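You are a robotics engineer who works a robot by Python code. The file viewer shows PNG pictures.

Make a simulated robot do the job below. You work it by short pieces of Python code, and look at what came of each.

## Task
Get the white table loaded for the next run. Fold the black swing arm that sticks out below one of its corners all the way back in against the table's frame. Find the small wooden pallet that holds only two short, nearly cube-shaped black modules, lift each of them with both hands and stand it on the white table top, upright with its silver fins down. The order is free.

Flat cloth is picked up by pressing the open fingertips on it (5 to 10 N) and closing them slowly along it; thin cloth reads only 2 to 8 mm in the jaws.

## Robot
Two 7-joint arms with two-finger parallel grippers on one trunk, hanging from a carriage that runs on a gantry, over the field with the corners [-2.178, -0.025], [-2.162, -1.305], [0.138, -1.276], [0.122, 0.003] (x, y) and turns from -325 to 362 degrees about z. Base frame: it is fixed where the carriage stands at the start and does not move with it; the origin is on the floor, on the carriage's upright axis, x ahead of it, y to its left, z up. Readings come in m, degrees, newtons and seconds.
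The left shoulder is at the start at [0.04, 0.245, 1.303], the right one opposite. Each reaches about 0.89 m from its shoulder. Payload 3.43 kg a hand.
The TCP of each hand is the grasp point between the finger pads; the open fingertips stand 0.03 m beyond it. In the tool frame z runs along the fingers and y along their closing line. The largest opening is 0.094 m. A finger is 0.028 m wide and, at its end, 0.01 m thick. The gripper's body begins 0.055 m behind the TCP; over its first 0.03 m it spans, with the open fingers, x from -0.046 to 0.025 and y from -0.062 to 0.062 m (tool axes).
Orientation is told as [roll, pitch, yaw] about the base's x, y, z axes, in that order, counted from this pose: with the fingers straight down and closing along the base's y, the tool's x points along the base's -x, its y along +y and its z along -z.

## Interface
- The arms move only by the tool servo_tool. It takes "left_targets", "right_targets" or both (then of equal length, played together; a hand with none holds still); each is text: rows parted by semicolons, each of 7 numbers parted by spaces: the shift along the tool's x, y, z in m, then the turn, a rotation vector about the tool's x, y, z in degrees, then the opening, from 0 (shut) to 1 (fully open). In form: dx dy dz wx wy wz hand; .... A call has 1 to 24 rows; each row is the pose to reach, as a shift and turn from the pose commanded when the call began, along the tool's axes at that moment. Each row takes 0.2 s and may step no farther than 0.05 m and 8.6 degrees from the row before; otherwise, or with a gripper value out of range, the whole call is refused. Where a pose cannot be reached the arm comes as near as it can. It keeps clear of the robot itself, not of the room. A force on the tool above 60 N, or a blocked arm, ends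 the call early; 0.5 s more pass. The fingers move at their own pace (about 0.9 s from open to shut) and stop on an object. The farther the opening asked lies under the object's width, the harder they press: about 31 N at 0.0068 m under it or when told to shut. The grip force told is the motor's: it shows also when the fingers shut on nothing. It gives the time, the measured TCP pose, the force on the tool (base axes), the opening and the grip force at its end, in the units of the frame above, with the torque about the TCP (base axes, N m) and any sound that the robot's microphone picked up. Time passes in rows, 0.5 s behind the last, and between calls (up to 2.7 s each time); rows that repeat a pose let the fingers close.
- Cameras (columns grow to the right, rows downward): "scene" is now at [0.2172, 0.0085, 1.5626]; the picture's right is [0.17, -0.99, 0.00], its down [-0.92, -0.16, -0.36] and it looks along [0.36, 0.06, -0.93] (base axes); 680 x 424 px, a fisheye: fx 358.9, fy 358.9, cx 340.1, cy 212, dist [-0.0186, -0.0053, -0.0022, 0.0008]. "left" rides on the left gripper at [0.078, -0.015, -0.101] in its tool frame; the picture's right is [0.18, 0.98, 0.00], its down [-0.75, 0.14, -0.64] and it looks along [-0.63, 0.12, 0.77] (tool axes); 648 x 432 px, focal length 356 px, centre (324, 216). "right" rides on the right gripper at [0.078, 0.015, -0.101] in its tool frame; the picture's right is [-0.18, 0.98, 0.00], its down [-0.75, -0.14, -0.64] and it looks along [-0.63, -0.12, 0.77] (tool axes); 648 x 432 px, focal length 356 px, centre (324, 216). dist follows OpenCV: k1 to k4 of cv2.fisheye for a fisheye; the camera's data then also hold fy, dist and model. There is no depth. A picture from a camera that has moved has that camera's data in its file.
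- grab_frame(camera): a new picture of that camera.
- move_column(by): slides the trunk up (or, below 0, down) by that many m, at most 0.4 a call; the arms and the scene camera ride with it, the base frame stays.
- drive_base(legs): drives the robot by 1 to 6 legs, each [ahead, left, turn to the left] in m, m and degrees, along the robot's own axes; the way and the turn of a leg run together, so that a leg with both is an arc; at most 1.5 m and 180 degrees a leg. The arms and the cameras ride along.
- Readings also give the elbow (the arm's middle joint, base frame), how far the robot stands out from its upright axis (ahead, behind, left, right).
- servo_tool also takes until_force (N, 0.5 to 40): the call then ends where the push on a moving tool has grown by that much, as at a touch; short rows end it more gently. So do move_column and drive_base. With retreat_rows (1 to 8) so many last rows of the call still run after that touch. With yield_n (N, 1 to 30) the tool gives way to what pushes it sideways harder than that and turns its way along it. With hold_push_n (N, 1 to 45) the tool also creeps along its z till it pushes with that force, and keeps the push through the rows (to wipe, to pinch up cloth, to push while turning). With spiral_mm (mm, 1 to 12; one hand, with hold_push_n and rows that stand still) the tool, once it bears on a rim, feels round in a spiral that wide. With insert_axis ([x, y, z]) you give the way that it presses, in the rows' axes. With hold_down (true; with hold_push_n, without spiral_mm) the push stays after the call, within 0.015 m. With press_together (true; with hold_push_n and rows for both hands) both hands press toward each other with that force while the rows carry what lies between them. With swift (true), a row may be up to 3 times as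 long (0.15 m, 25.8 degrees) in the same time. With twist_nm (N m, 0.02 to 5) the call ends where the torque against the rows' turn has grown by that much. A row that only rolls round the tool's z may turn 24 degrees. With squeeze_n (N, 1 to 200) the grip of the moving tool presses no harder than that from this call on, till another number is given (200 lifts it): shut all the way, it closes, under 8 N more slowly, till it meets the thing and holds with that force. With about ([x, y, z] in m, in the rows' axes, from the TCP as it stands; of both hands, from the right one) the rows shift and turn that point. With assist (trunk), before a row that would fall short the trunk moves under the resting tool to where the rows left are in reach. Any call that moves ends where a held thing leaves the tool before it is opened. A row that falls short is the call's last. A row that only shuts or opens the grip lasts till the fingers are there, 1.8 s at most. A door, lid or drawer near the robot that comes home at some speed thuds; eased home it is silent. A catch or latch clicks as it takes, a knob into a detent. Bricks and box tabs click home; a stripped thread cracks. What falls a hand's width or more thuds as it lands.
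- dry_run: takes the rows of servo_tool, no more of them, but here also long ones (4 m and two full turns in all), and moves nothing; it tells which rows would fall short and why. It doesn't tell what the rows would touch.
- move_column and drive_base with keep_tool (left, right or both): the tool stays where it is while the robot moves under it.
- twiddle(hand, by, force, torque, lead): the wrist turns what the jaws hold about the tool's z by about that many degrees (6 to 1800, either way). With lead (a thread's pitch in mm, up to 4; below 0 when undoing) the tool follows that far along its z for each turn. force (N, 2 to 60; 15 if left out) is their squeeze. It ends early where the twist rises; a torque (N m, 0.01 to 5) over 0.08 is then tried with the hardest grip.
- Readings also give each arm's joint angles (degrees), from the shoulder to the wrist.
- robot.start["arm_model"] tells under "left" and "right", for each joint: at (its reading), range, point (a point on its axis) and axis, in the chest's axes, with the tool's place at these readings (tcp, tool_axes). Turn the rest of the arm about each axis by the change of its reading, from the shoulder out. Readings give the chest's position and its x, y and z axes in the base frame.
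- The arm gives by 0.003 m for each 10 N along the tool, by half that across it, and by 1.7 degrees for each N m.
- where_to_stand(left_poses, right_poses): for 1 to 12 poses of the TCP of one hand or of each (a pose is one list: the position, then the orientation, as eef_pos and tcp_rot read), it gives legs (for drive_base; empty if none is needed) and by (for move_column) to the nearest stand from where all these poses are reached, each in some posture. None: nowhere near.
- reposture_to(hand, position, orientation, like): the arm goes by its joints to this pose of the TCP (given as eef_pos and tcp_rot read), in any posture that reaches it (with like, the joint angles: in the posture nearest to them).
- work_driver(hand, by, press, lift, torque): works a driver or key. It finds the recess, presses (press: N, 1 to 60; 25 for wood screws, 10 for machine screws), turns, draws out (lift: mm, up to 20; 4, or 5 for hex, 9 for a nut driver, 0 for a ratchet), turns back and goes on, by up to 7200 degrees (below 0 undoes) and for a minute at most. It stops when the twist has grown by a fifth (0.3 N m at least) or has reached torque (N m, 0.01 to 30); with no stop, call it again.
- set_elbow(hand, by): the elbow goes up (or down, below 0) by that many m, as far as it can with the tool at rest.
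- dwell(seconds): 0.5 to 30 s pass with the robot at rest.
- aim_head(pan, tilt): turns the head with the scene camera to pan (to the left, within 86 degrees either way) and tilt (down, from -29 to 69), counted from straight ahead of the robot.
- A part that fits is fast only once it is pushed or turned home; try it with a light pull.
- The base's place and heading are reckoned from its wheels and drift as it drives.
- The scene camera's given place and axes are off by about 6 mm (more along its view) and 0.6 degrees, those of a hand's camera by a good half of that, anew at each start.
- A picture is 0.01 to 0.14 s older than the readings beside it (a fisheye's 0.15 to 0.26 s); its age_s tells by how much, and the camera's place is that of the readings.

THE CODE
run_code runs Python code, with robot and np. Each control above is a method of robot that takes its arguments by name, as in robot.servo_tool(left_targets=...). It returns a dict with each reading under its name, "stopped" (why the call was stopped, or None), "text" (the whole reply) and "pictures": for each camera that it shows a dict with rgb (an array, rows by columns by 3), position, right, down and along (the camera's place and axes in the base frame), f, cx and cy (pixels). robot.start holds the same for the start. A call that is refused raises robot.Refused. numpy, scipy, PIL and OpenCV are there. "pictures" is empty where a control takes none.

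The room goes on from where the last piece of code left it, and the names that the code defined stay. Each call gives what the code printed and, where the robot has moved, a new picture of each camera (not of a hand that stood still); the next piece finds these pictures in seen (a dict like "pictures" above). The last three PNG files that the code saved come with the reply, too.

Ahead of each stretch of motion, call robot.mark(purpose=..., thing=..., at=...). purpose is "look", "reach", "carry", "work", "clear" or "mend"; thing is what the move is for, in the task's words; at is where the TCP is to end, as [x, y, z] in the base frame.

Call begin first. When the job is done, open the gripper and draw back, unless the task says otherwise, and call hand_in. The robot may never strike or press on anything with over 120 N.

Request:
begin()

```text
The code runs in /workdir/runs/start0.
clock: 0.0
left_eef_pos: [0.4286, 0.3451, 0.9104]
left_tcp_rot: [0.0, 0.0, 0.0]
left_force: [-0.4, 0.1, 0.2]
left_moment: [-0.02, 0.02, 0.03]
left_finger_gap: 0.0937
left_grip_force: 0.1
left_joint angles: [65.5, 61.1, -80.8, 103.6, -80.6, -14.1, 130.4]
left_elbow: [0.2162, 0.5256, 1.2301]
right_eef_pos: [0.4227, -0.4445, 0.9386]
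right_tcp_rot: [0.1, 0.0, 0.0]
right_force: [0.2, -0.2, -0.8]
right_moment: [0.01, 0.02, -0.01]
right_finger_gap: 0.094
right_grip_force: 0.2
right_joint angles: [59.0, 70.9, -68.5, 99.3, -83.6, -10.9, 115.9]
right_elbow: [0.1644, -0.5572, 1.2439]
trunk travel left (down, up): [-0.456, 0.325]
robot x, y, heading: [0.0011, -0.0023, -0.1]
stands out: [0.502, 0.094, 0.602, 0.629]
chest position: [-0.0001, -0.0005, 1.3033]
chest axes: [[1.0, 0.0, 0.0], [0.0, 1.0, 0.0], [0.0, 0.0, 1.0]]
head pan, tilt: [9.7, 68.8]
at 0 s; pictures: scene, right, left
```

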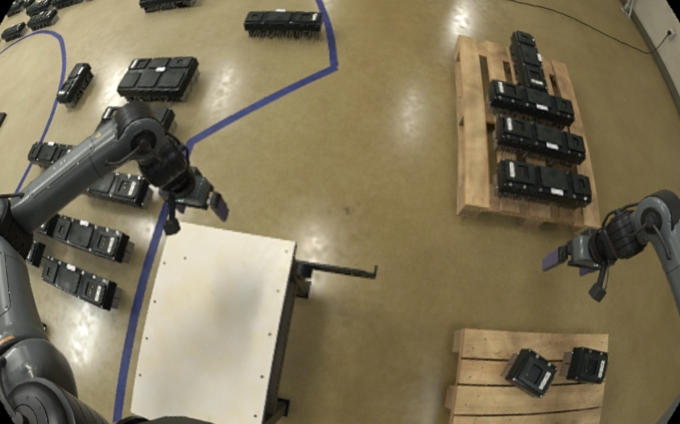

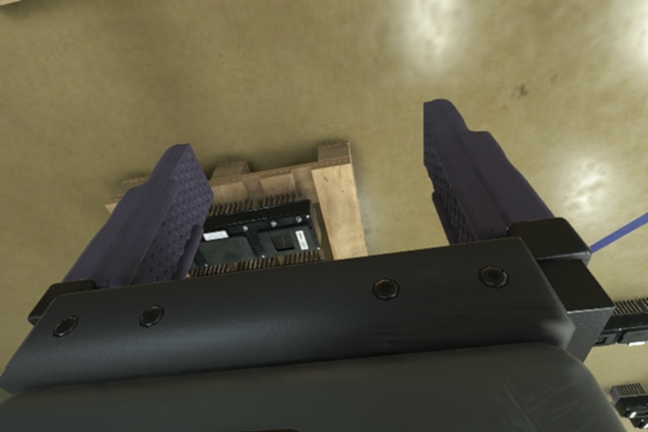

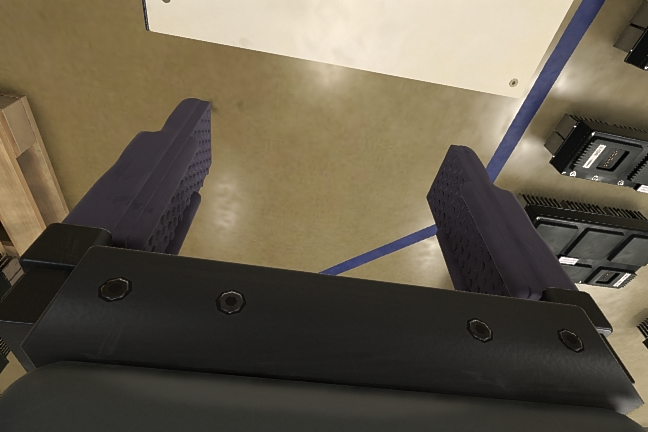

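```python
import numpy as np, cv2, json
from PIL import Image
s=robot.start
for k,v in s.items():
    if k not in('pictures','text'): print(k, v)
for c,p in s['pictures'].items():
    print(c,{k:(v if k!='rgb' else v.shape) for k,v in p.items()})
im=s['pictures']['scene']['rgb']
Image.fromarray(im).resize((1700,1060),Image.LANCZOS).save('s0.png')
print([m for m in dir(robot) if not m.startswith('_')])
```

```text
stopped None
clock 0.0
left_eef_pos [0.4286, 0.3451, 0.9104]
left_tcp_rot [0.0, 0.0, 0.0]
left_force [-0.4, 0.1, 0.2]
left_moment [-0.02, 0.02, 0.03]
left_finger_gap 0.0937
left_grip_force 0.1
left_joint angles [65.5, 61.1, -80.8, 103.6, -80.6, -14.1, 130.4]
left_elbow [0.2162, 0.5256, 1.2301]
right_eef_pos [0.4227, -0.4445, 0.9386]
right_tcp_rot [0.1, 0.0, 0.0]
right_force [0.2, -0.2, -0.8]
right_moment [0.01, 0.02, -0.01]
right_finger_gap 0.094
right_grip_force 0.2
right_joint angles [59.0, 70.9, -68.5, 99.3, -83.6, -10.9, 115.9]
right_elbow [0.1644, -0.5572, 1.2439]
trunk travel left (down, up) [-0.456, 0.325]
robot x, y, heading [0.0011, -0.0023, -0.1]
stands out [0.502, 0.094, 0.602, 0.629]
chest position [-0.0001, -0.0005, 1.3033]
chest axes [[1.0, 0.0, 0.0], [0.0, 1.0, 0.0], [0.0, 0.0, 1.0]]
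head pan, tilt [9.7, 68.8]
arm_model {'left': {'at': [65.55, 61.07, -80.78, 103.6, -80.58, -14.14, 130.42], 'range': [[-66.0, 170.0], [-23.0, 147.0], [-147.0, 147.0], [2.0, 144.0], [-84.0, 84.0], [-115.0, 115.0], [-172.0, 172.0]], 'point': [[0.04, 0.1732, 0.0], [0.04, 0.2462, 0.0], [0.0848, 0.3351, -0.0203], [0.2158, 0.5278, -0.0744], [0.4408, 0.3613, -0.127], [0.4284, 0.3468, -0.2028], [0.4284, 0.3468, -0.2578]], 'axis': [[0.0, -1.0, 0.0], [0.414, 0.0, 0.9103], [-0.4403, -0.8752, 0.2002], [-0.281, -0.0775, -0.9566], [-0.6284, -0.7385, 0.2444], [-0.7616, 0.6481, 0.0001], [0.0002, 0.0, 1.0]], 'slides': [False, False, False, False, False, False, False], 'tcp': [0.4284, 0.3468, -0.3928], 'tool_axes': [[-1.0, -0.0004, 0.0002], [-0.0004, 1.0, 0.0], [-0.0002, 0.0, -1.0]]}, 'right': {'at': [59.03, 70.93, -68.5, 99.31, -83.65, -10.87, 115.91], 'range': [[-66.0, 170.0], [-23.0, 147.0], [-147.0, 147.0], [2.0, 144.0], [-84.0, 84.0], [-115.0, 115.0], [-172.0, 172.0]], 'point': [[0.04, -0.1732, 0.0], [0.04, -0.2462, 0.0], [0.0685, -0.3422, -0.0171], [0.1644, -0.5569, -0.0613], [0.4283, -0.4563, -0.0981], [0.4218, -0.4431, -0.1749], [0.4218, -0.4431, -0.2299]], 'axis': [[0.0, -1.0, 0.0], [-0.5147, 0.0, -0.8574], [0.2802, -0.9451, -0.1682], [0.1818, -0.1198, 0.976], [0.4289, -0.8835, -0.1883], [0.8996, 0.4368, -0.0006], [-0.0004, -0.0006, -1.0]], 'slides': [False, False, False, False, False, False, False], 'tcp': [0.4217, -0.4432, -0.3649], 'tool_axes': [[-1.0, 0.0002, 0.0004], [0.0002, 1.0, -0.0006], [-0.0004, -0.0006, -1.0]]}}
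scene {'position': array([0.2172, 0.0085, 1.5626]), 'right': array([ 0.1678, -0.9858,  0.    ]), 'down': array([-0.9188, -0.1564, -0.3624]), 'along': array([ 0.3572,  0.0608, -0.932 ]), 'f': 358.9, 'cx': 340.1, 'cy': 212.0, 'fy': 358.9, 'dist': array([-0.0186, -0.0053, -0.0022,  0.0008]), 'model': 'fisheye', 'age_s': 0.166, 'rgb': (424, 680, 3)}
right {'position': array([ 0.3435, -0.4292,  1.0399]), 'right': array([1.824e-01, 9.833e-01, 1.000e-04]), 'down': array([ 0.7541, -0.14  ,  0.6416]), 'along': array([ 0.6309, -0.117 , -0.767 ]), 'f': 355.7, 'cx': 324.0, 'cy': 216.0, 'age_s': 0.112, 'rgb': (432, 648, 3)}
left {'position': array([0.3502, 0.3315, 1.0125]), 'right': array([-1.853e-01,  9.826e-01,  2.000e-04]), 'down': array([0.7532, 0.1418, 0.6423]), 'along': array([ 0.6312,  0.1192, -0.7664]), 'f': 355.7, 'cx': 324.0, 'cy': 216.0, 'age_s': 0.113, 'rgb': (432, 648, 3)}
['Refused', 'start']
at 0 s; pictures: s0.png
```

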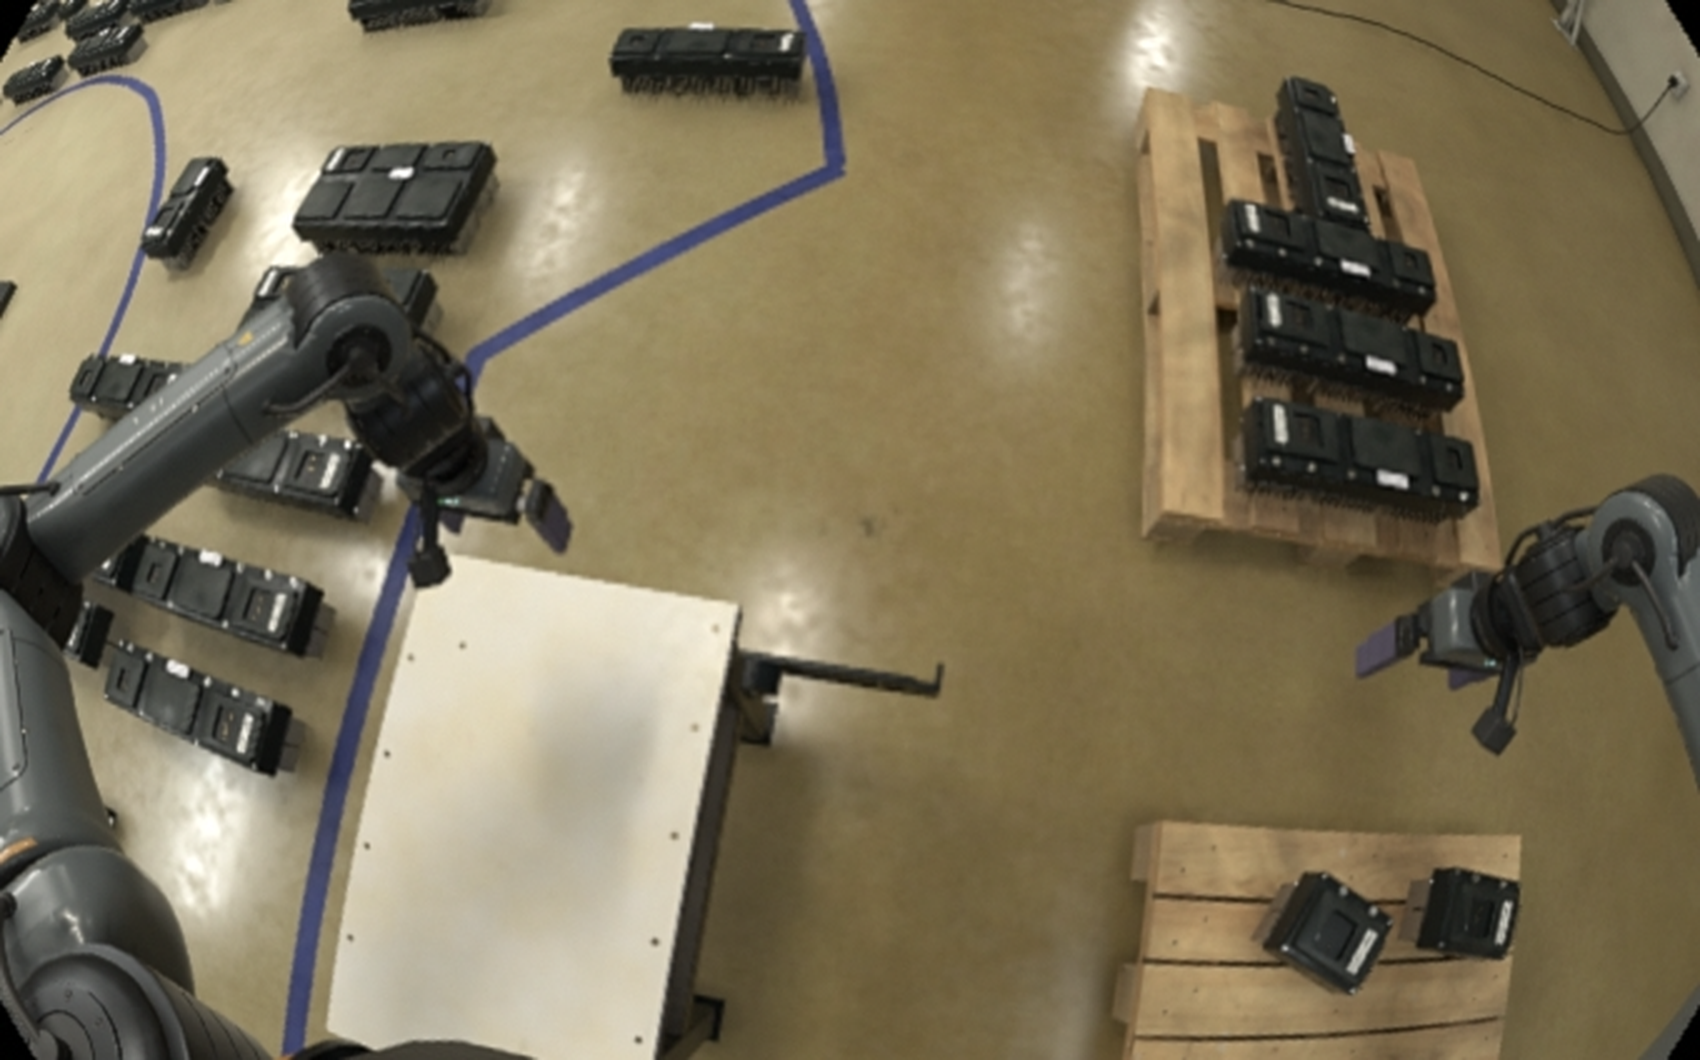

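```python
from scipy.spatial.transform import Rotation as Rot
np.set_printoptions(precision=4,suppress=True)
def camR(p): return np.array([p['right'],p['down'],p['along']]).T
def ray(p,u,v):
    if p.get('model')=='fisheye':
        K=np.array([[p['f'],0,p['cx']],[0,p['fy'],p['cy']],[0,0,1]])
        q=cv2.fisheye.undistortPoints(np.array([[[u,v]]],float),K,np.array(p['dist'],float))[0,0]
        d=np.array([q[0],q[1],1])
    else: d=np.array([(u-p['cx'])/p['f'],(v-p['cy'])/p['f'],1])
    d=camR(p)@d
    return np.array(p['position']),d/np.linalg.norm(d)
def onz(p,u,v,z):
    o,d=ray(p,u,v); return o+d*(z-o[2])/d[2]
def proj(p,X):
    X=np.atleast_2d(np.array(X,float)); q=(X-p['position'])@camR(p)
    if p.get('model')=='fisheye':
        r=np.hypot(q[:,0],q[:,1]); th=np.arctan2(r,q[:,2]); k=p['dist']
        td=th*(1+k[0]*th**2+k[1]*th**4+k[2]*th**6+k[3]*th**8)
        return np.c_[p['cx']+p['f']*td*q[:,0]/np.maximum(r,1e-9),p['cy']+p['fy']*td*q[:,1]/np.maximum(r,1e-9)]
    return np.c_[p['cx']+p['f']*q[:,0]/q[:,2],p['cy']+p['f']*q[:,1]/q[:,2]]
def tri(*obs):
    A=np.zeros((3,3));b=np.zeros(3);rs=[ray(*o) for o in obs]
    for o,d in rs:
        M=np.eye(3)-np.outer(d,d);A+=M;b+=M@o
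    X=np.linalg.solve(A,b)
    return X,[round(float(np.linalg.norm(np.cross(X-o,d))),4) for o,d in rs]
def crop(p,box,name,k=6,gamma=1.0,step=10):
    from PIL import ImageDraw
    im=p['rgb'] if isinstance(p,dict) else p
    x0,y0,x1,y1=box
    a=im[y0:y1,x0:x1].astype(float)/255
    a=(a**gamma*255).astype(np.uint8)
    I=Image.fromarray(a).resize((a.shape[1]*k,a.shape[0]*k),Image.BICUBIC)
    d=ImageDraw.Draw(I)
    for x in range((x0//step+1)*step,x1,step):
        X=(x-x0+.5)*k; d.line([X,0,X,8],fill=(255,0,0)); d.text((X-8,9),str(x),fill=(255,0,0))
    for y in range((y0//step+1)*step,y1,step):
        Y=(y-y0+.5)*k; d.line([0,Y,8,Y],fill=(255,0,0)); d.text((10,Y-5),str(y),fill=(255,0,0))
    I.save(name); return I
S0=s['pictures']['scene'];L0=s['pictures']['left'];R0=s['pictures']['right']
crop(S0,(260,215,400,325),'a.png',9,0.7)
crop(S0,(440,315,640,424),'b.png',7,0.7)
print(tri((S0,296,241.5),(L0,148,30)))
print(tri((S0,286,251),(L0,166,0)))
```

```text
(array([0.4696, 0.1746, 0.6208]), [0.0024, 0.0024])
(array([0.438 , 0.1958, 0.6241]), [0.0018, 0.0018])
at 0 s; pictures: a.png, b.png
```

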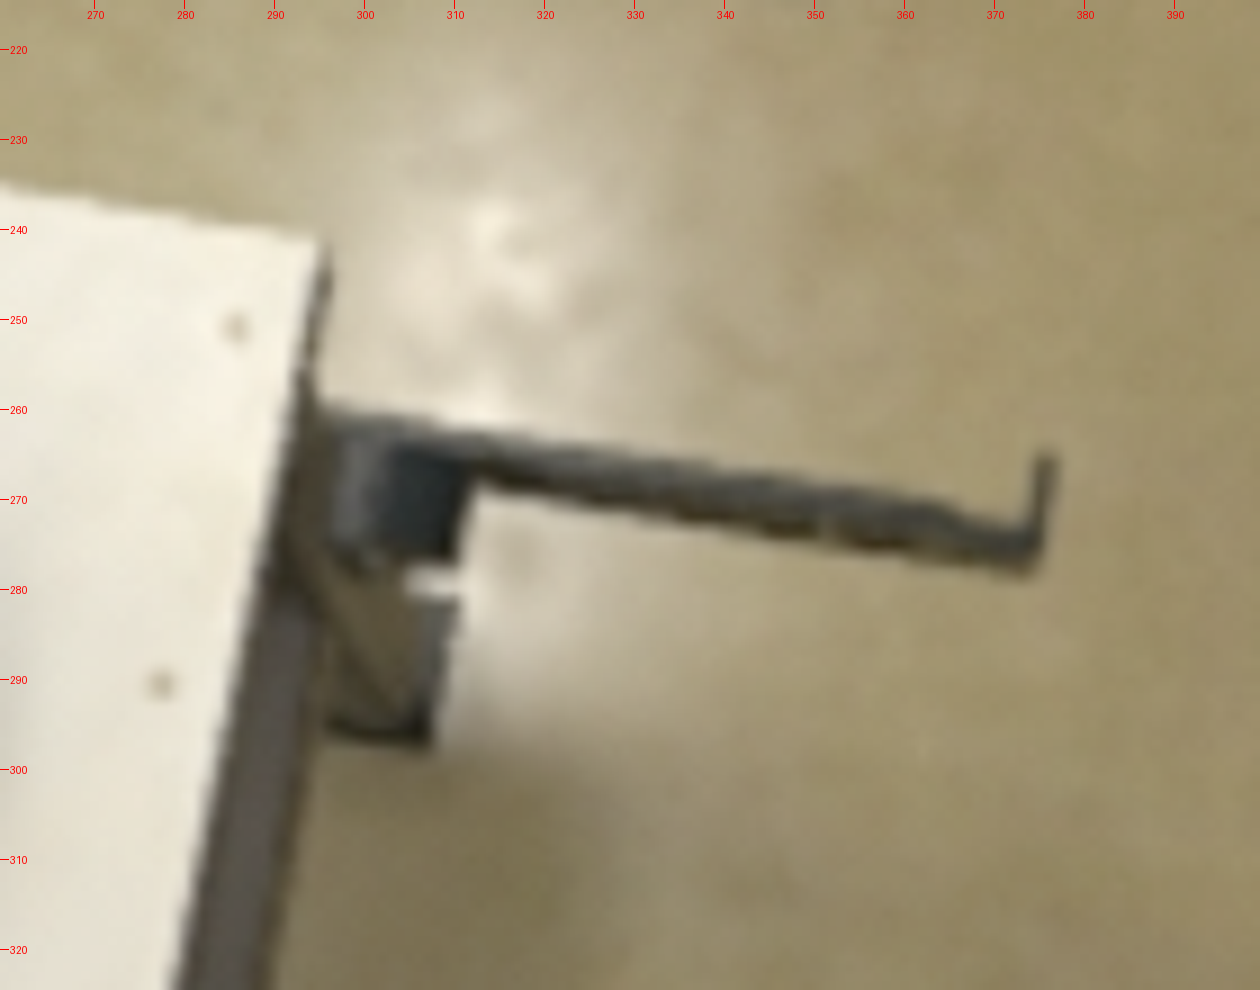

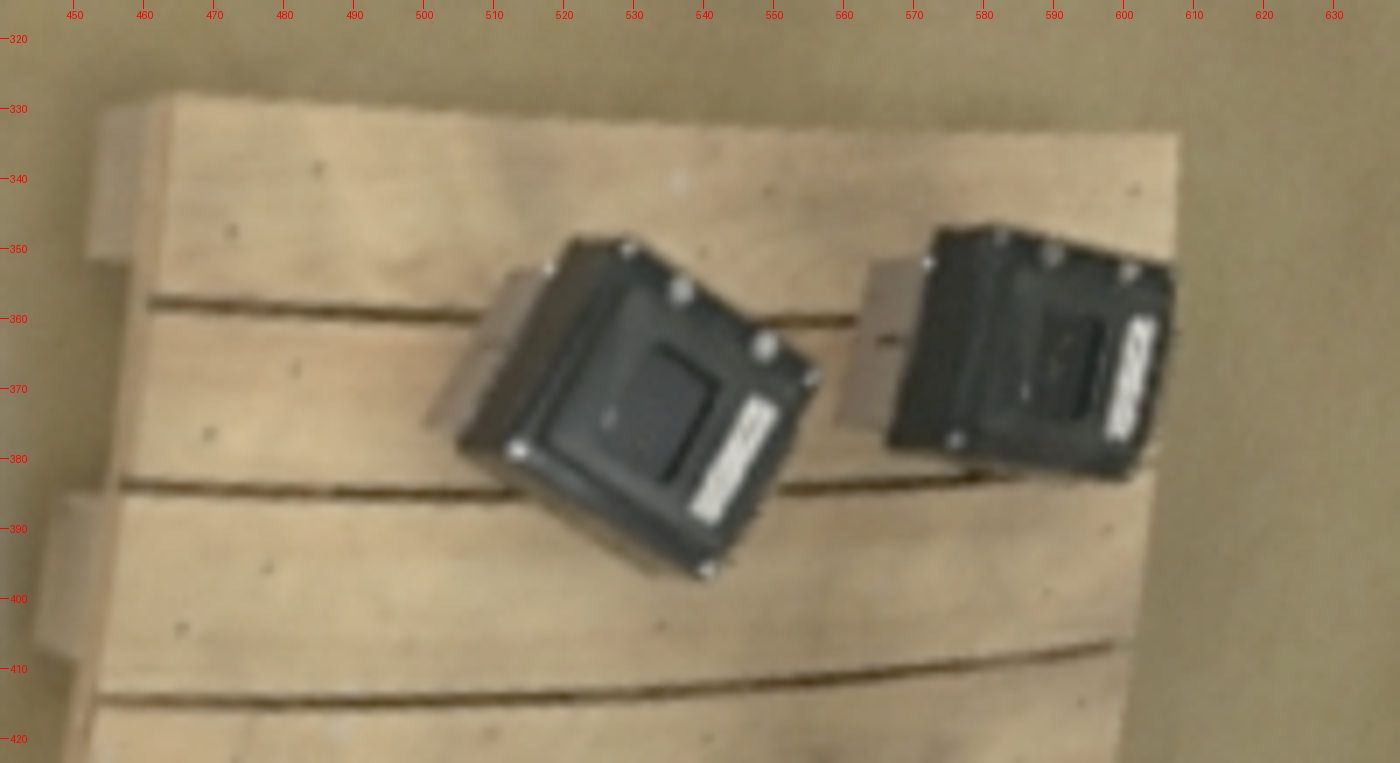

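```python
print('table')
for uv in [(296,241.5),(131,412),(262,423),(166,237)]: print(uv,onz(S0,*uv,0.622))
for uv in [(148,30),(524,98),(514,82)]: print(uv,onz(L0,*uv,0.622))
print('feet')
for uv in [(307,298),(310.5,281),(289,400),(287,415)]: print(uv,onz(S0,*uv,0.0))
print('arm')
for z in (0.3,0.4,0.5,0.55): print(z,onz(S0,303,263,z),onz(S0,374,275,z),onz(S0,376,265,z))
print('pallet')
for uv in [(464,328),(607,333.5),(452,423)]: print(uv,onz(S0,*uv,0.14))
for z in (0.28,0.33):
  print(z)
  for uv in [(529.5,350),(555.5,368.5),(540.5,396),(513.5,379),(582.5,348),(607,353),(600,382),(576,377)]: print(uv,onz(S0,*uv,z))
def ortho(p,xr,yr,z,res,name,gamma=0.8):
    xs=np.arange(xr[1],xr[0],-res);ys=np.arange(yr[1],yr[0],-res)
    X,Y=np.meshgrid(xs,ys,indexing='ij')
    uv=proj(p,np.c_[X.ravel(),Y.ravel(),np.full(X.size,z)]).astype(np.float32)
    im=cv2.remap(p['rgb'],uv[:,0].reshape(X.shape),uv[:,1].reshape(X.shape),cv2.INTER_CUBIC)
    im=((im/255.)**gamma*255).astype(np.uint8)
    from PIL import ImageDraw
    I=Image.fromarray(im);d=ImageDraw.Draw(I)
    for x in np.arange(np.ceil(xr[0]*10)/10,xr[1],0.1):
        v=(xr[1]-x)/res; d.line([0,v,10,v],fill=(255,0,0)); d.text((12,v-5),'%.1f'%x,fill=(255,0,0))
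    for y in np.arange(np.ceil(yr[0]*10)/10,yr[1],0.1):
        u=(yr[1]-y)/res; d.line([u,0,u,10],fill=(255,0,0)); d.text((u-8,12),'%.1f'%y,fill=(255,0,0))
    I.save(name)
ortho(S0,(-0.4,0.8),(-1.4,0.9),0.3,0.002,'o.png')
```

```text
table
(296, 241.5) [0.4717 0.1746 0.622 ]
(131, 412) [-0.1367  0.5626  0.622 ]
(262, 423) [-0.035  0.171  0.622]
(166, 237) [0.4113 0.5696 0.622 ]
(148, 30) [0.4668 0.1752 0.622 ]
(524, 98) [0.4607 0.5806 0.622 ]
(514, 82) [0.4464 0.5603 0.622 ]
feet
(307, 298) [0.3946 0.1853 0.    ]
(310.5, 281) [0.4723 0.1843 0.    ]
(289, 400) [-0.0674  0.1808  0.    ]
(287, 415) [-0.1377  0.1778  0.    ]
arm
0.3 [0.4836 0.1899 0.3   ] [ 0.4829 -0.0694  0.3   ] [ 0.5206 -0.0712  0.3   ]
0.4 [0.4625 0.1755 0.4   ] [ 0.4618 -0.0632  0.4   ] [ 0.4966 -0.0649  0.4   ]
0.5 [0.4414 0.1611 0.5   ] [ 0.4408 -0.0571  0.5   ] [ 0.4725 -0.0586  0.5   ]
0.55 [0.4309 0.154  0.55  ] [ 0.4303 -0.054   0.55  ] [ 0.4605 -0.0555  0.55  ]
pallet
(464, 328) [ 0.3478 -0.4807  0.14  ]
(607, 333.5) [ 0.3571 -1.2784  0.14  ]
(452, 423) [-0.0536 -0.4908  0.14  ]
0.28
(529.5, 350) [ 0.2677 -0.7251  0.28  ]
(555.5, 368.5) [ 0.1941 -0.8646  0.28  ]
(540.5, 396) [ 0.0814 -0.8068  0.28  ]
(513.5, 379) [ 0.1513 -0.6673  0.28  ]
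(582.5, 348) [ 0.2796 -1.0036  0.28  ]
(607, 353) [ 0.2557 -1.1604  0.28  ]
(600, 382) [ 0.1268 -1.1335  0.28  ]
(576, 377) [ 0.1557 -0.9827  0.28  ]
0.33
(529.5, 350) [ 0.2657 -0.6965  0.33  ]
(555.5, 368.5) [ 0.195  -0.8306  0.33  ]
(540.5, 396) [ 0.0867 -0.775   0.33  ]
(513.5, 379) [ 0.1539 -0.641   0.33  ]
(582.5, 348) [ 0.2772 -0.9641  0.33  ]
(607, 353) [ 0.2542 -1.1148  0.33  ]
(600, 382) [ 0.1303 -1.089   0.33  ]
(576, 377) [ 0.1581 -0.9441  0.33  ]
at 0 s; pictures: o.png
```

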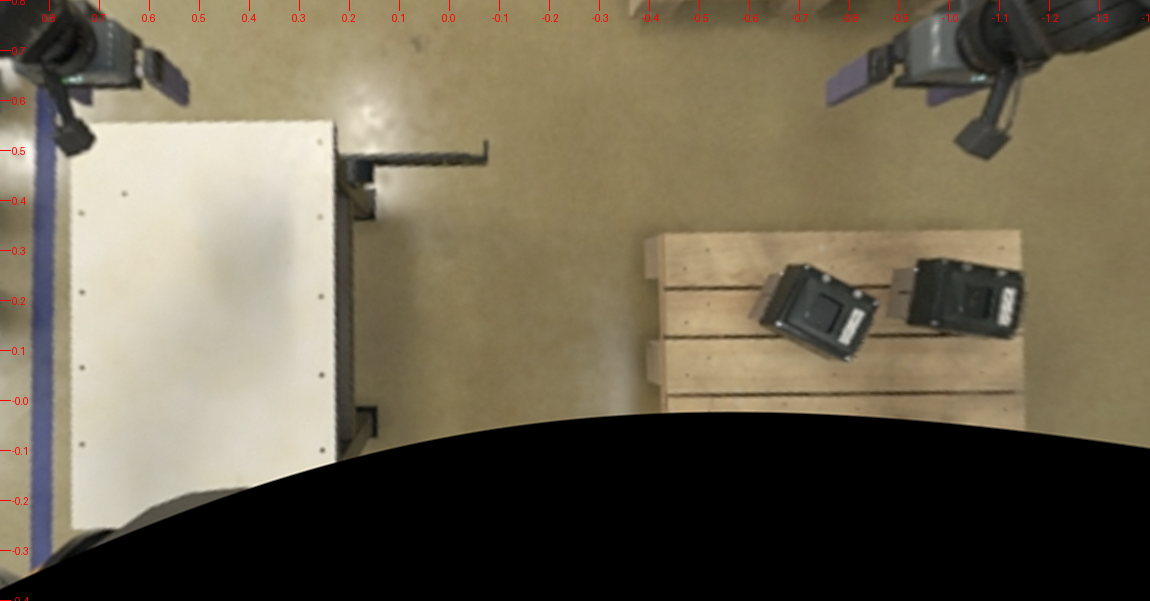

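```python
from scipy.optimize import least_squares
AM=s['arm_model']
def fk(h,q,full=False):
    m=AM[h];R=np.eye(3);t=np.zeros(3);pts=[]
    for i in range(7):
        p=np.array(m['point'][i]);a=np.array(m['axis'][i]);a=a/np.linalg.norm(a)
        pts.append(R@p+t)
        Ri=Rot.from_rotvec(a*np.radians(q[i]-m['at'][i])).as_matrix()
        t=R@(p-Ri@p)+t;R=R@Ri
    P=R@np.array(m['tcp'])+t;T=R@np.array(m['tool_axes']).T
    return (P,T,np.array(pts)) if full else (P,T)
def ik(h,P,T,q0,w=0.0005,qref=None):
    lo,hi=np.array(AM[h]['range']).T
    qref=np.array(q0) if qref is None else qref
    def f(q):
        p,t=fk(h,q)
        return np.r_[(p-P)*10,Rot.from_matrix(t@T.T).as_rotvec()*2,w*(q-qref)/10]
    r=least_squares(f,np.clip(q0,lo+1e-3,hi-1e-3),bounds=(lo,hi))
    p,t=fk(h,r.x)
    return r.x,np.linalg.norm(p-P),np.degrees(np.linalg.norm(Rot.from_matrix(t@T.T).as_rotvec()))
R00=np.diag([-1.,1,-1])
def rpy2R(r): return Rot.from_euler('xyz',r,degrees=True).as_matrix()@R00
def R2rpy(R): return Rot.from_matrix(R@R00.T).as_euler('xyz',degrees=True)
def Rz(a): return Rot.from_euler('z',a,degrees=True).as_matrix()
def gripR(h,a,camup=True):
    sg=1 if h=='left' else -1;a=np.radians(a)
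    z=np.array([0,-sg*np.cos(a),-np.sin(a)]);x=np.array([0,-sg*np.sin(a),np.cos(a)])*(1 if camup else -1)
    return np.c_[x,np.cross(z,x),z]
rng=np.random.default_rng(0)
lo,hi=np.array(AM['left']['range']).T
for camup in (True,False):
  for a in (15,30,45):
    for d,dz in ((0.25,-0.57),(0.35,-0.57),(0.38,-0.45)):
        T=gripR('left',a,camup);P=np.array([d,0.068,dz])-0.03*T[:,2]
        q,e,er=ik('left',P,T,np.array(AM['left']['at']),qref=(lo+hi)/2)
        if e>0.002 or er>1:
            for k in range(8):
                q2,e2,er2=ik('left',P,T,rng.uniform(lo,hi),qref=(lo+hi)/2)
                if e2<0.002 and er2<1: q,e,er=q2,e2,er2;print(' other:',end='');break
        print(camup,a,d,dz,q.round(0),round(e,3),round(er,1),fk('left',q,True)[2][3])
print([onz(S0,*uv,0) for uv in [(628,20),(679,118)]])
```

```text
True 15 0.25 -0.57 [ -8.  23. -15.  74. -76.  12. 156.] 0.0 0.0 [ 0.0234  0.3703 -0.3163]
True 15 0.35 -0.57 [ 10.  16. -11.  51. -84.   7. 151.] 0.0 0.0 [ 0.1253  0.335  -0.3171]
 other:True 15 0.38 -0.45 [  38.   52.  -83.   94.  -18.   36. -149.] 0.0 0.0 [ 0.1866  0.4955 -0.1793]
True 30 0.25 -0.57 [-13.  28. -19.  92. -65.  -2. 170.] 0.0 0.0 [ 0.0011  0.3968 -0.3026]
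True 30 0.35 -0.57 [  3.  21. -15.  75. -74.  -6. 168.] 0.0 0.0 [ 0.0869  0.3574 -0.3181]
 other:True 30 0.38 -0.45 [  37.   53.  -74.  102.  -33.   17. -148.] 0.0 0.0 [ 0.1838  0.5002 -0.1747]
True 45 0.25 -0.57 [-18.  14.  -5. 100. -77. -31. 172.] 0.0 0.0 [-0.0295  0.3277 -0.3229]
True 45 0.35 -0.57 [ -1.  10.  -3.  84. -82. -34. 172.] 0.0 0.0 [ 0.0667  0.304  -0.3342]
 other:True 45 0.38 -0.45 [  41.   51.  -71.  108.  -46.   -0. -142.] 0.0 0.0 [ 0.2022  0.4908 -0.172 ]
False 15 0.25 -0.57 [  4.  42. -55.  83. -39.  33.  -1.] 0.0 0.0 [ 0.078   0.4559 -0.2652]
False 15 0.35 -0.57 [ 18.  35. -57.  67. -47.  38.  -2.] 0.0 0.0 [ 0.149   0.4186 -0.2723]
False 15 0.38 -0.45 [ 17.  44. -47.  91. -47.  29.  15.] 0.0 0.0 [ 0.1374  0.4671 -0.2397]
False 30 0.25 -0.57 [  3.  46. -53.  96. -37.  12.   6.] 0.0 0.0 [ 0.0709  0.4743 -0.2505]
False 30 0.35 -0.57 [ 15.  38. -52.  82. -47.  15.   6.] 0.0 0.0 [ 0.1326  0.4376 -0.2656]
False 30 0.38 -0.45 [ 20.  47. -48. 101. -51.  11.  23.] 0.0 0.0 [ 0.1464  0.477  -0.2262]
False 45 0.25 -0.57 [  5.  47. -55. 106. -39. -10.  13.] 0.0 0.0 [ 0.0796  0.477  -0.2468]
False 45 0.35 -0.57 [ 17.  39. -52.  91. -50.  -5.  14.] 0.0 0.0 [ 0.1389  0.4416 -0.2603]
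False 45 0.38 -0.45 [ 27.  46. -50. 107. -58.  -5.  33.] 0.0 0.0 [ 0.1718  0.4712 -0.2185]
[array([ 3.5669, -2.617 , -0.    ]), array([ 2.2217, -2.742 ,  0.    ])]
at 0 s; pictures: none, as the robot has not moved
```

```python
last=s
def show(r,keys=None):
    global last
    last=r
    print(r['text'])
    return r
def leg_to(x,y,hd,frm=None):
    x0,y0,h0=last['robot x, y, heading'] if frm is None else frm
    th=np.radians(hd-h0);d=Rz(-h0)[:2,:2]@np.array([x-x0,y-y0])
    if abs(th)>1e-4:
        V=np.array([[np.sin(th),-(1-np.cos(th))],[1-np.cos(th),np.sin(th)]])/th
        d=np.linalg.solve(V,d)
    return [float(d[0]),float(d[1]),float(hd-h0)]
lg=leg_to(0.015,-1.06,63);print(lg)
robot.mark(purpose='reach',thing='first short black module',at=[0.175,-0.745,0.28])
r=show(robot.drive_base(legs=[lg]))
```

```text
[-0.5682883200624202, -0.9572178076268042, 63.1]
clock: 5.9
left_eef_pos: [-0.104, -0.5168, 0.9099]
left_tcp_rot: [-0.1, 0.0, 63.0]
left_force: [0.0, 0.3, 0.2]
left_moment: [0.01, 0.0, 0.02]
left_finger_gap: 0.0937
left_grip_force: 0.0
left_joint angles: [65.5, 61.1, -80.8, 103.6, -80.6, -14.1, 130.4]
left_elbow: [-0.3618, -0.6253, 1.2273]
right_eef_pos: [0.5979, -0.8802, 0.9383]
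right_tcp_rot: [0.0, -0.1, 62.9]
right_force: [-0.2, -0.7, 0.4]
right_moment: [0.01, -0.03, 0.02]
right_finger_gap: 0.094
right_grip_force: 0.1
right_joint angles: [59.0, 70.9, -68.5, 99.3, -83.6, -10.9, 115.9]
right_elbow: [0.5826, -1.1613, 1.242]
trunk travel left (down, up): [-0.456, 0.325]
robot x, y, heading: [0.0129, -1.0527, 62.8]
stands out: [0.501, 0.094, 0.602, 0.63]
chest position: [0.0115, -1.0551, 1.3031]
chest axes: [[0.4537, 0.8911, -0.0001], [-0.8911, 0.4537, -0.0002], [-0.0002, 0.0001, 1.0]]
head pan, tilt: [9.7, 68.8]
cut short: leg 1
at 6 s; pictures: scene, right, left
```

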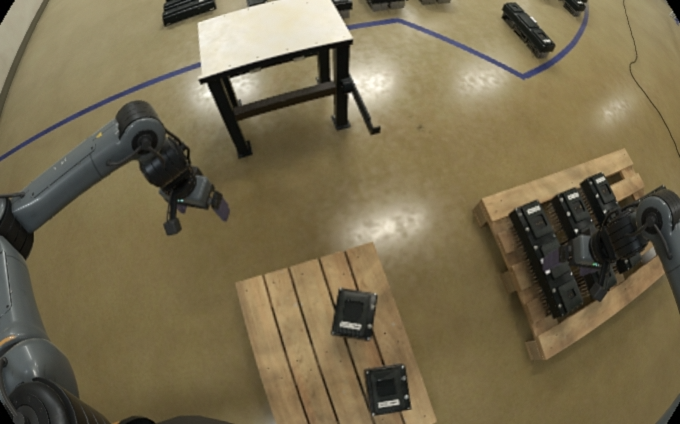

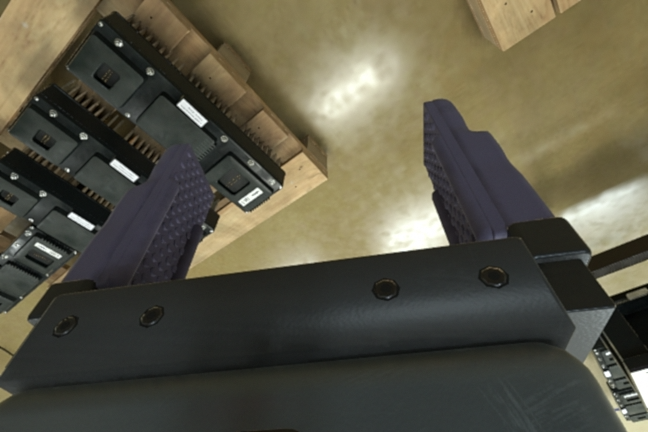

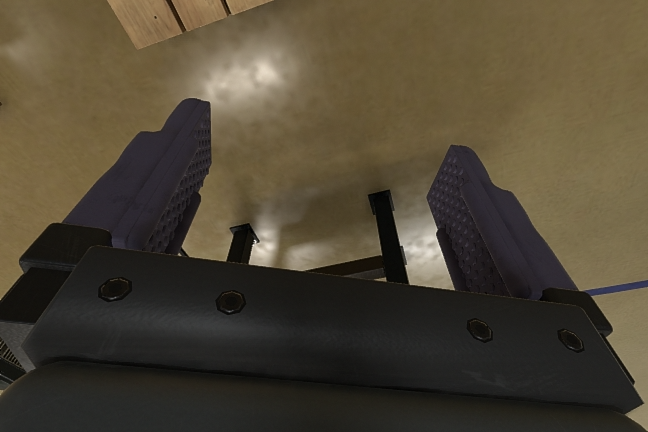

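```python
def grab(c,n=4):
    ps=[robot.grab_frame(camera=c)['pictures'][c] for i in range(n)]
    p=dict(ps[-1]);p['rgb']=np.mean([q['rgb'].astype(float) for q in ps],0).round().astype(np.uint8);return p
S1=grab('scene');L1=seen['left'];R1=seen['right']
crop(S1,(310,275,430,424),'a.png',8,0.6)
crop(S1,(290,20,400,150),'b.png',9,0.5)
crop(S1,(185,0,400,170),'c.png',6,0.5)
```

```text
at 6 s; pictures: a.png, b.png, c.png
```

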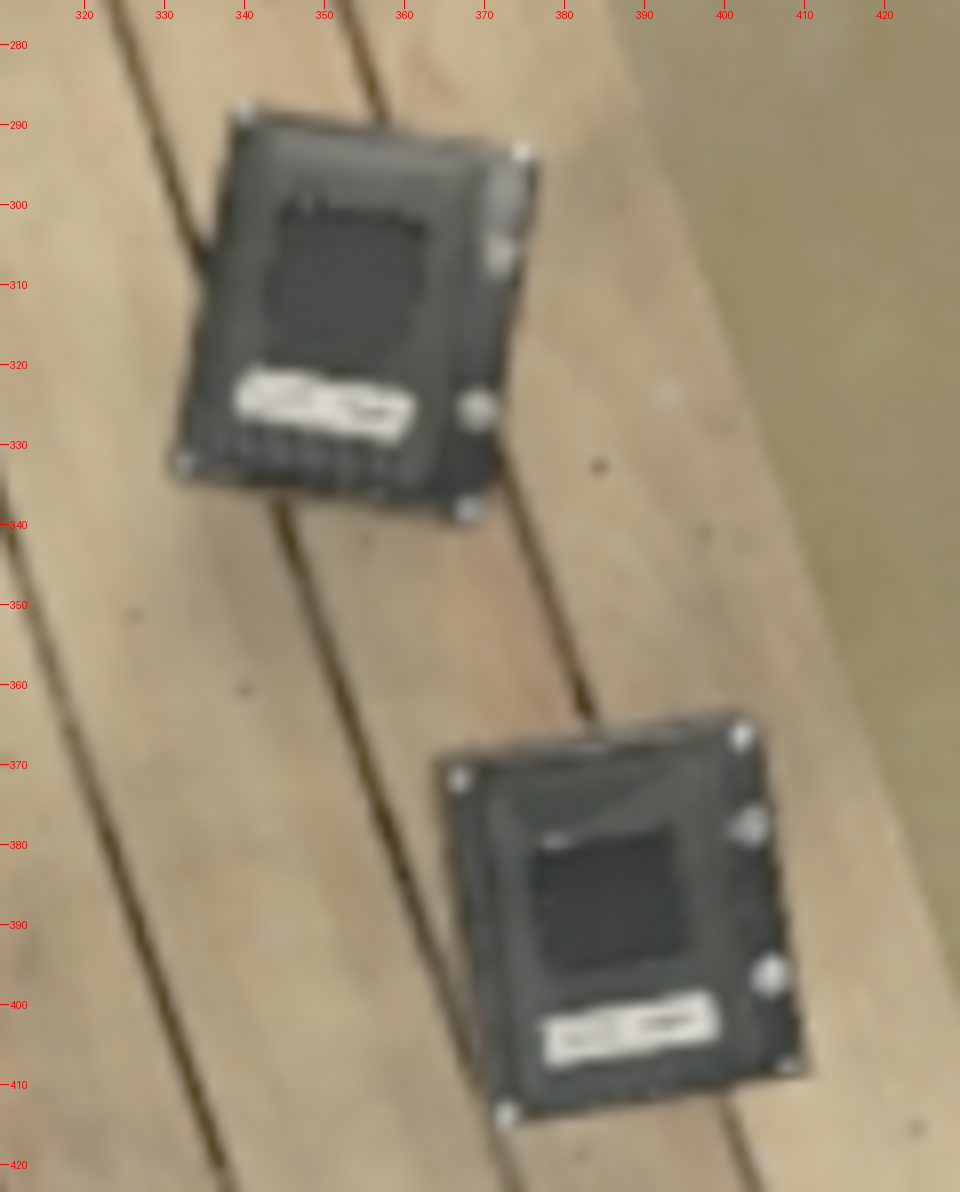

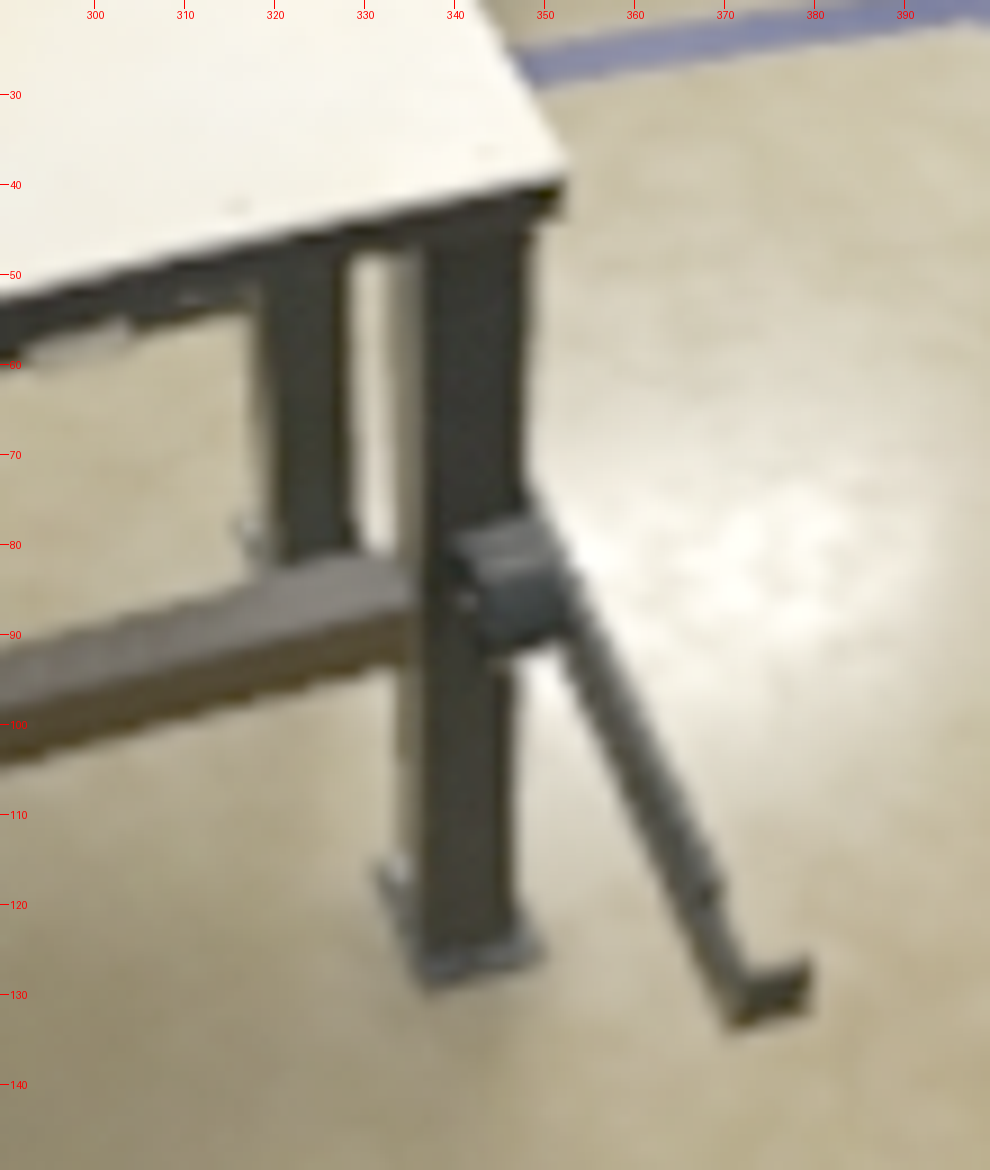

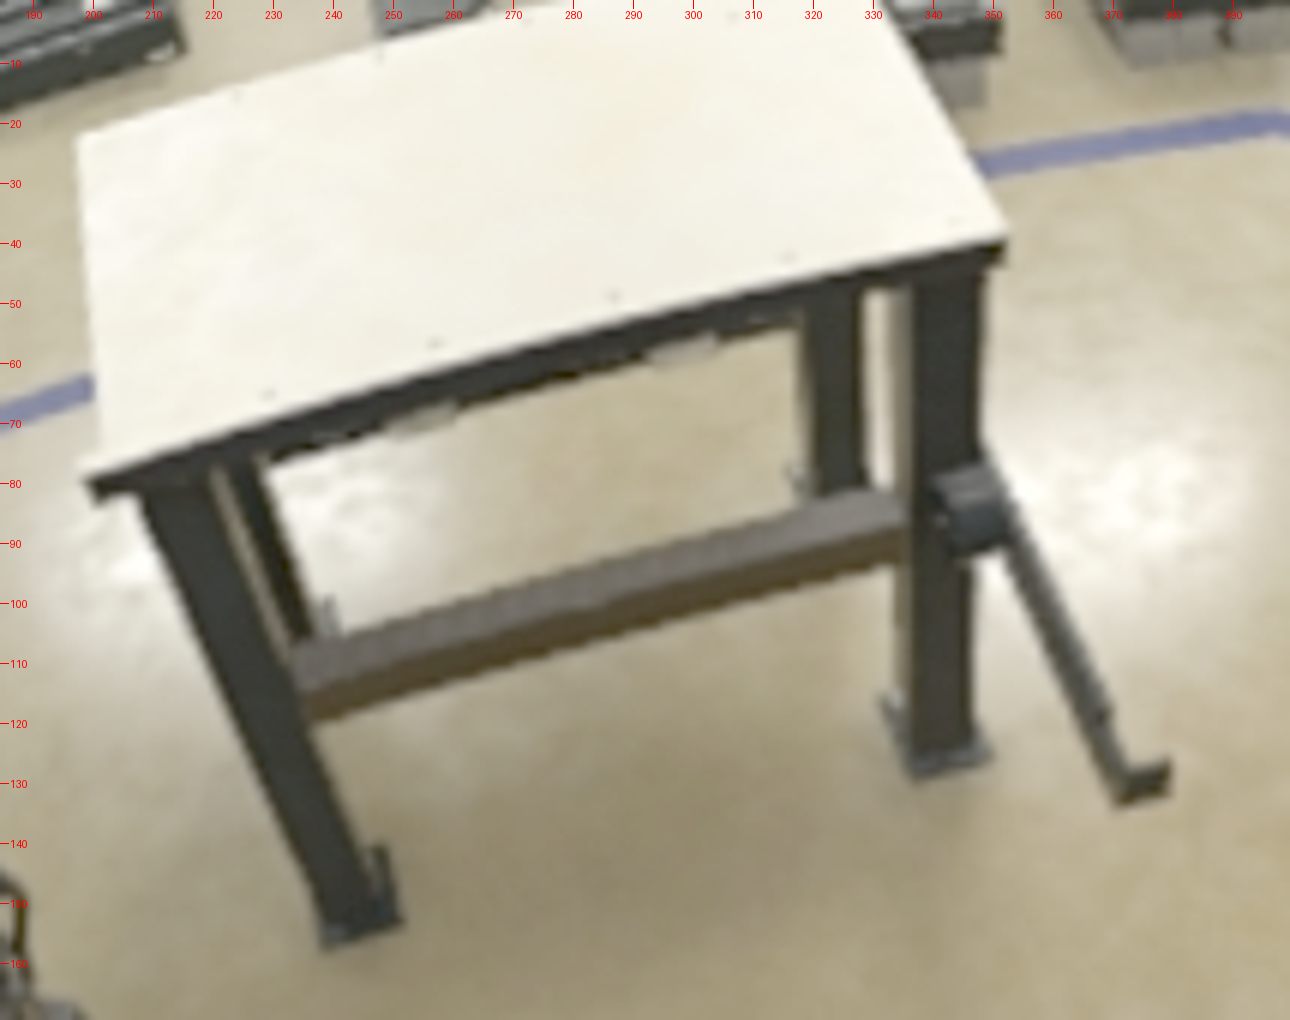

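```python
pairs={'M1a':((529.5,350),(374.7,293.5)),'M1b':((555.5,368.5),(368,338)),'M1c':((540.5,396),(332.5,332.3)),'M1d':((513.5,379),(340,288.3)),
'M1bolt1':((537,356),(372,306)),'M1bolt2':((549,364),(369.2,325.6)),'M1label':((544.5,380.3),(350,325)),
'M2a':((582.5,348),(402.3,366.3)),'M2b':((606.5,354),(408,407.3)),'M2c':((600,382),(372.8,413.7)),'M2d':((576,377.3),(367,371.8)),'M2label':((601,368.5),(388.2,403)),
'pal':((464,328),(373,242)),'tab':((296,241.5),(352.5,39)),'tip':((374,274),(372,129)),'tab tip':((376,265),(379.5,126.3)),'hub':((304,262.5),(350.5,81.5)),'foot':((307,298),(337,130)),'tape':((336,68),(524,77))}
for k,(a,b) in pairs.items(): print(k,*tri((S0,*a),(S1,*b)))
print('pal L',tri((S1,237,283),(L1,138,48)))
print('pal R',tri((S1,373,242),(R1,504,50)))
print(onz(S1,199,80,0.622),onz(S1,197.5,22,0.622),onz(S1,352.5,39,0.622))
```

```text
M1a [ 0.2703 -0.7193  0.2913] [0.0031, 0.0031]
M1b [ 0.1979 -0.8639  0.2822] [0.0039, 0.0039]
M1c [ 0.0854 -0.8064  0.2814] [0.0038, 0.0038]
M1d [ 0.1566 -0.663   0.2896] [0.0049, 0.0049]
M1bolt1 [ 0.2473 -0.7592  0.2894] [0.0029, 0.0029]
M1bolt2 [ 0.2158 -0.823   0.2891] [0.0031, 0.0031]
M1label [ 0.151  -0.8007  0.3042] [0.0038, 0.0038]
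M2a [ 0.2821 -1.0018  0.2831] [0.0027, 0.0027]
M2b [ 0.2544 -1.1541  0.2848] [0.0033, 0.0033]
M2c [ 0.1304 -1.1347  0.2794] [0.0037, 0.0037]
M2d [ 0.1579 -0.9789  0.2859] [0.0032, 0.0032]
M2label [ 0.1916 -1.1095  0.3041] [0.0037, 0.0037]
pal [ 0.3554 -0.4904  0.1149] [0.0054, 0.0054]
tab [0.4753 0.1773 0.6073] [0.0004, 0.0004]
tip [ 0.4876 -0.069   0.3015] [0.0014, 0.0014]
tab tip [ 0.5197 -0.0708  0.3112] [0.0018, 0.0018]
hub [0.4753 0.1805 0.3448] [0.0013, 0.0013]
foot [ 0.4041  0.1881 -0.032 ] [0.0059, 0.0059]
tape [ 1.7514  0.2935 -0.0278] [0.0057, 0.0057]
pal L (array([-0.0572, -0.6274,  0.859 ]), [0.0535, 0.0535])
pal R (array([ 0.3575, -0.4955,  0.1402]), [0.0021, 0.0021])
[-0.1358  0.1542  0.622 ] [-0.125  0.545  0.622] [0.4692 0.1613 0.622 ]
at 6 s; pictures: none, as the robot has not moved
```

```python
def corr(p,v):
    q=dict(p);R=camR(p);R2=R@Rot.from_rotvec(v[:3]).as_matrix()
    q['position']=np.array(p['position'])+R@v[3:6];q['right'],q['down'],q['along']=R2.T;return q
obs=[[('s',S0,*a),('s',S1,*b)] for k,(a,b) in pairs.items() if k not in('tip','hub','tab tip')]
names=[k for k in pairs if k not in('tip','hub','tab tip')]
obs[names.index('tab')].append(('l',L0,148,30));obs[names.index('pal')].append(('r',R1,504,50))
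obs.append([('s',S0,131,412),('s',S1,197.5,22)]);names.append('tab2')
obs.append([('s',S0,287,415),('s',S1,238.5,157.5)]);names.append('foot2')
def ba(obs,names,floor=('foot','tape','foot2')):
    X0=np.array([tri(*[o[1:] for o in ob])[0] for ob in obs]);ix={'s':0,'l':6,'r':12}
    def f(x):
        X=x[18:].reshape(-1,3);res=[]
        for i,ob in enumerate(obs):
            for c,p,u,v in ob: res+=list((proj(corr(p,x[ix[c]:ix[c]+6]),X[i])[0]-[u,v])/(0.7 if c=='s' else 1.5))
            if names[i] in floor: res.append(X[i,2]/0.004)
        for c,k in (('s',1),('l',.6),('r',.6)): res+=list(x[ix[c]:ix[c]+3]/(0.007*k))+list(x[ix[c]+3:ix[c]+6]/(np.array([.004,.004,.007])*k))
        return res
    r=least_squares(f,np.r_[np.zeros(18),X0.ravel()],loss='soft_l1')
    return {c:r.x[i:i+6] for c,i in ix.items()},dict(zip(names,r.x[18:].reshape(-1,3))),r
cal,PT,rr=ba(obs,names);print(cal,rr.cost)
for k,v in PT.items():print(k,v)
def pose(h,r=None):
    r=last if r is None else r
    return np.array(r[h+'_eef_pos']),rpy2R(r[h+'_tcp_rot'])
def rows(h,path,r=None):
    P0,T0=pose(h,r);out=[]
    for P,T,g in path:
        d=T0.T@(np.array(P)-P0);w=Rot.from_matrix(T0.T@T).as_rotvec(degrees=True)
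        out.append(' '.join('%.4f'%x for x in [*d,*w,g]))
    return '; '.join(out)
def slerp(T0,T1,t): return T0@Rot.from_rotvec(t*Rot.from_matrix(T0.T@T1).as_rotvec()).as_matrix()
def ease(n,k=0.5):
    t=np.arange(1,n+1)/n;return (1-k)*t+k*(3*t*t-2*t**3)
def line(h,P,T,n,g=1,k=0.5):
    P0,T0=pose(h);return [(P0+(np.array(P)-P0)*t,slerp(T0,T,t),g) for t in ease(n,k)]
def gpose(h,c,psi,half,z,a=20):
    sg=1 if h=='left' else -1
    T=Rz(psi)@gripR(h,a,False);tip=np.array([c[0],c[1],z])+Rz(psi)@[0,sg*half,0]
    return tip-0.03*T[:,2],T
c1=np.mean([PT['M1'+k] for k in 'abcd'],0);v=PT['M1a']+PT['M1d']-PT['M1b']-PT['M1c'];psi1=np.degrees(np.arctan2(v[1],v[0]));print(c1,psi1)
pl=line('left',*gpose('left',c1,psi1,0.15,0.70),18);pr=line('right',*gpose('right',c1,psi1,0.15,0.70),18)
print(robot.dry_run(left_targets=rows('left',pl),right_targets=rows('right',pr))['text'])
```

```text
{'s': array([ 0.0077, -0.0022, -0.0037,  0.0008,  0.0039, -0.004 ]), 'l': array([-0.0023,  0.0003, -0.0009, -0.0001,  0.0019,  0.0026]), 'r': array([-0.0012, -0.001 ,  0.0001, -0.0003,  0.0003,  0.0008])} 4.998152303267607
M1a [ 0.2743 -0.7148  0.2973]
M1b [ 0.2028 -0.8594  0.2869]
M1c [ 0.0902 -0.8024  0.2859]
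M1d [ 0.1608 -0.659   0.2951]
M1bolt1 [ 0.2514 -0.7547  0.295 ]
M1bolt2 [ 0.2203 -0.8186  0.2942]
M1label [ 0.1556 -0.7966  0.3088]
M2a [ 0.2871 -0.9967  0.2879]
M2b [ 0.2602 -1.1487  0.2888]
M2c [ 0.1365 -1.1299  0.2829]
M2d [ 0.1632 -0.9744  0.2901]
M2label [ 0.1973 -1.1047  0.3076]
pal [ 0.3582 -0.4851  0.1256]
tab [0.471  0.1762 0.6228]
foot [ 0.4024  0.1864 -0.0014]
tape [ 1.7388  0.2988 -0.0001]
tab2 [-0.1339  0.558   0.628 ]
foot2 [-0.132   0.1782  0.0003]
[ 0.182  -0.7589  0.2913] 63.755705014426916
every row is in reach
at 6 s; pictures: scene
```

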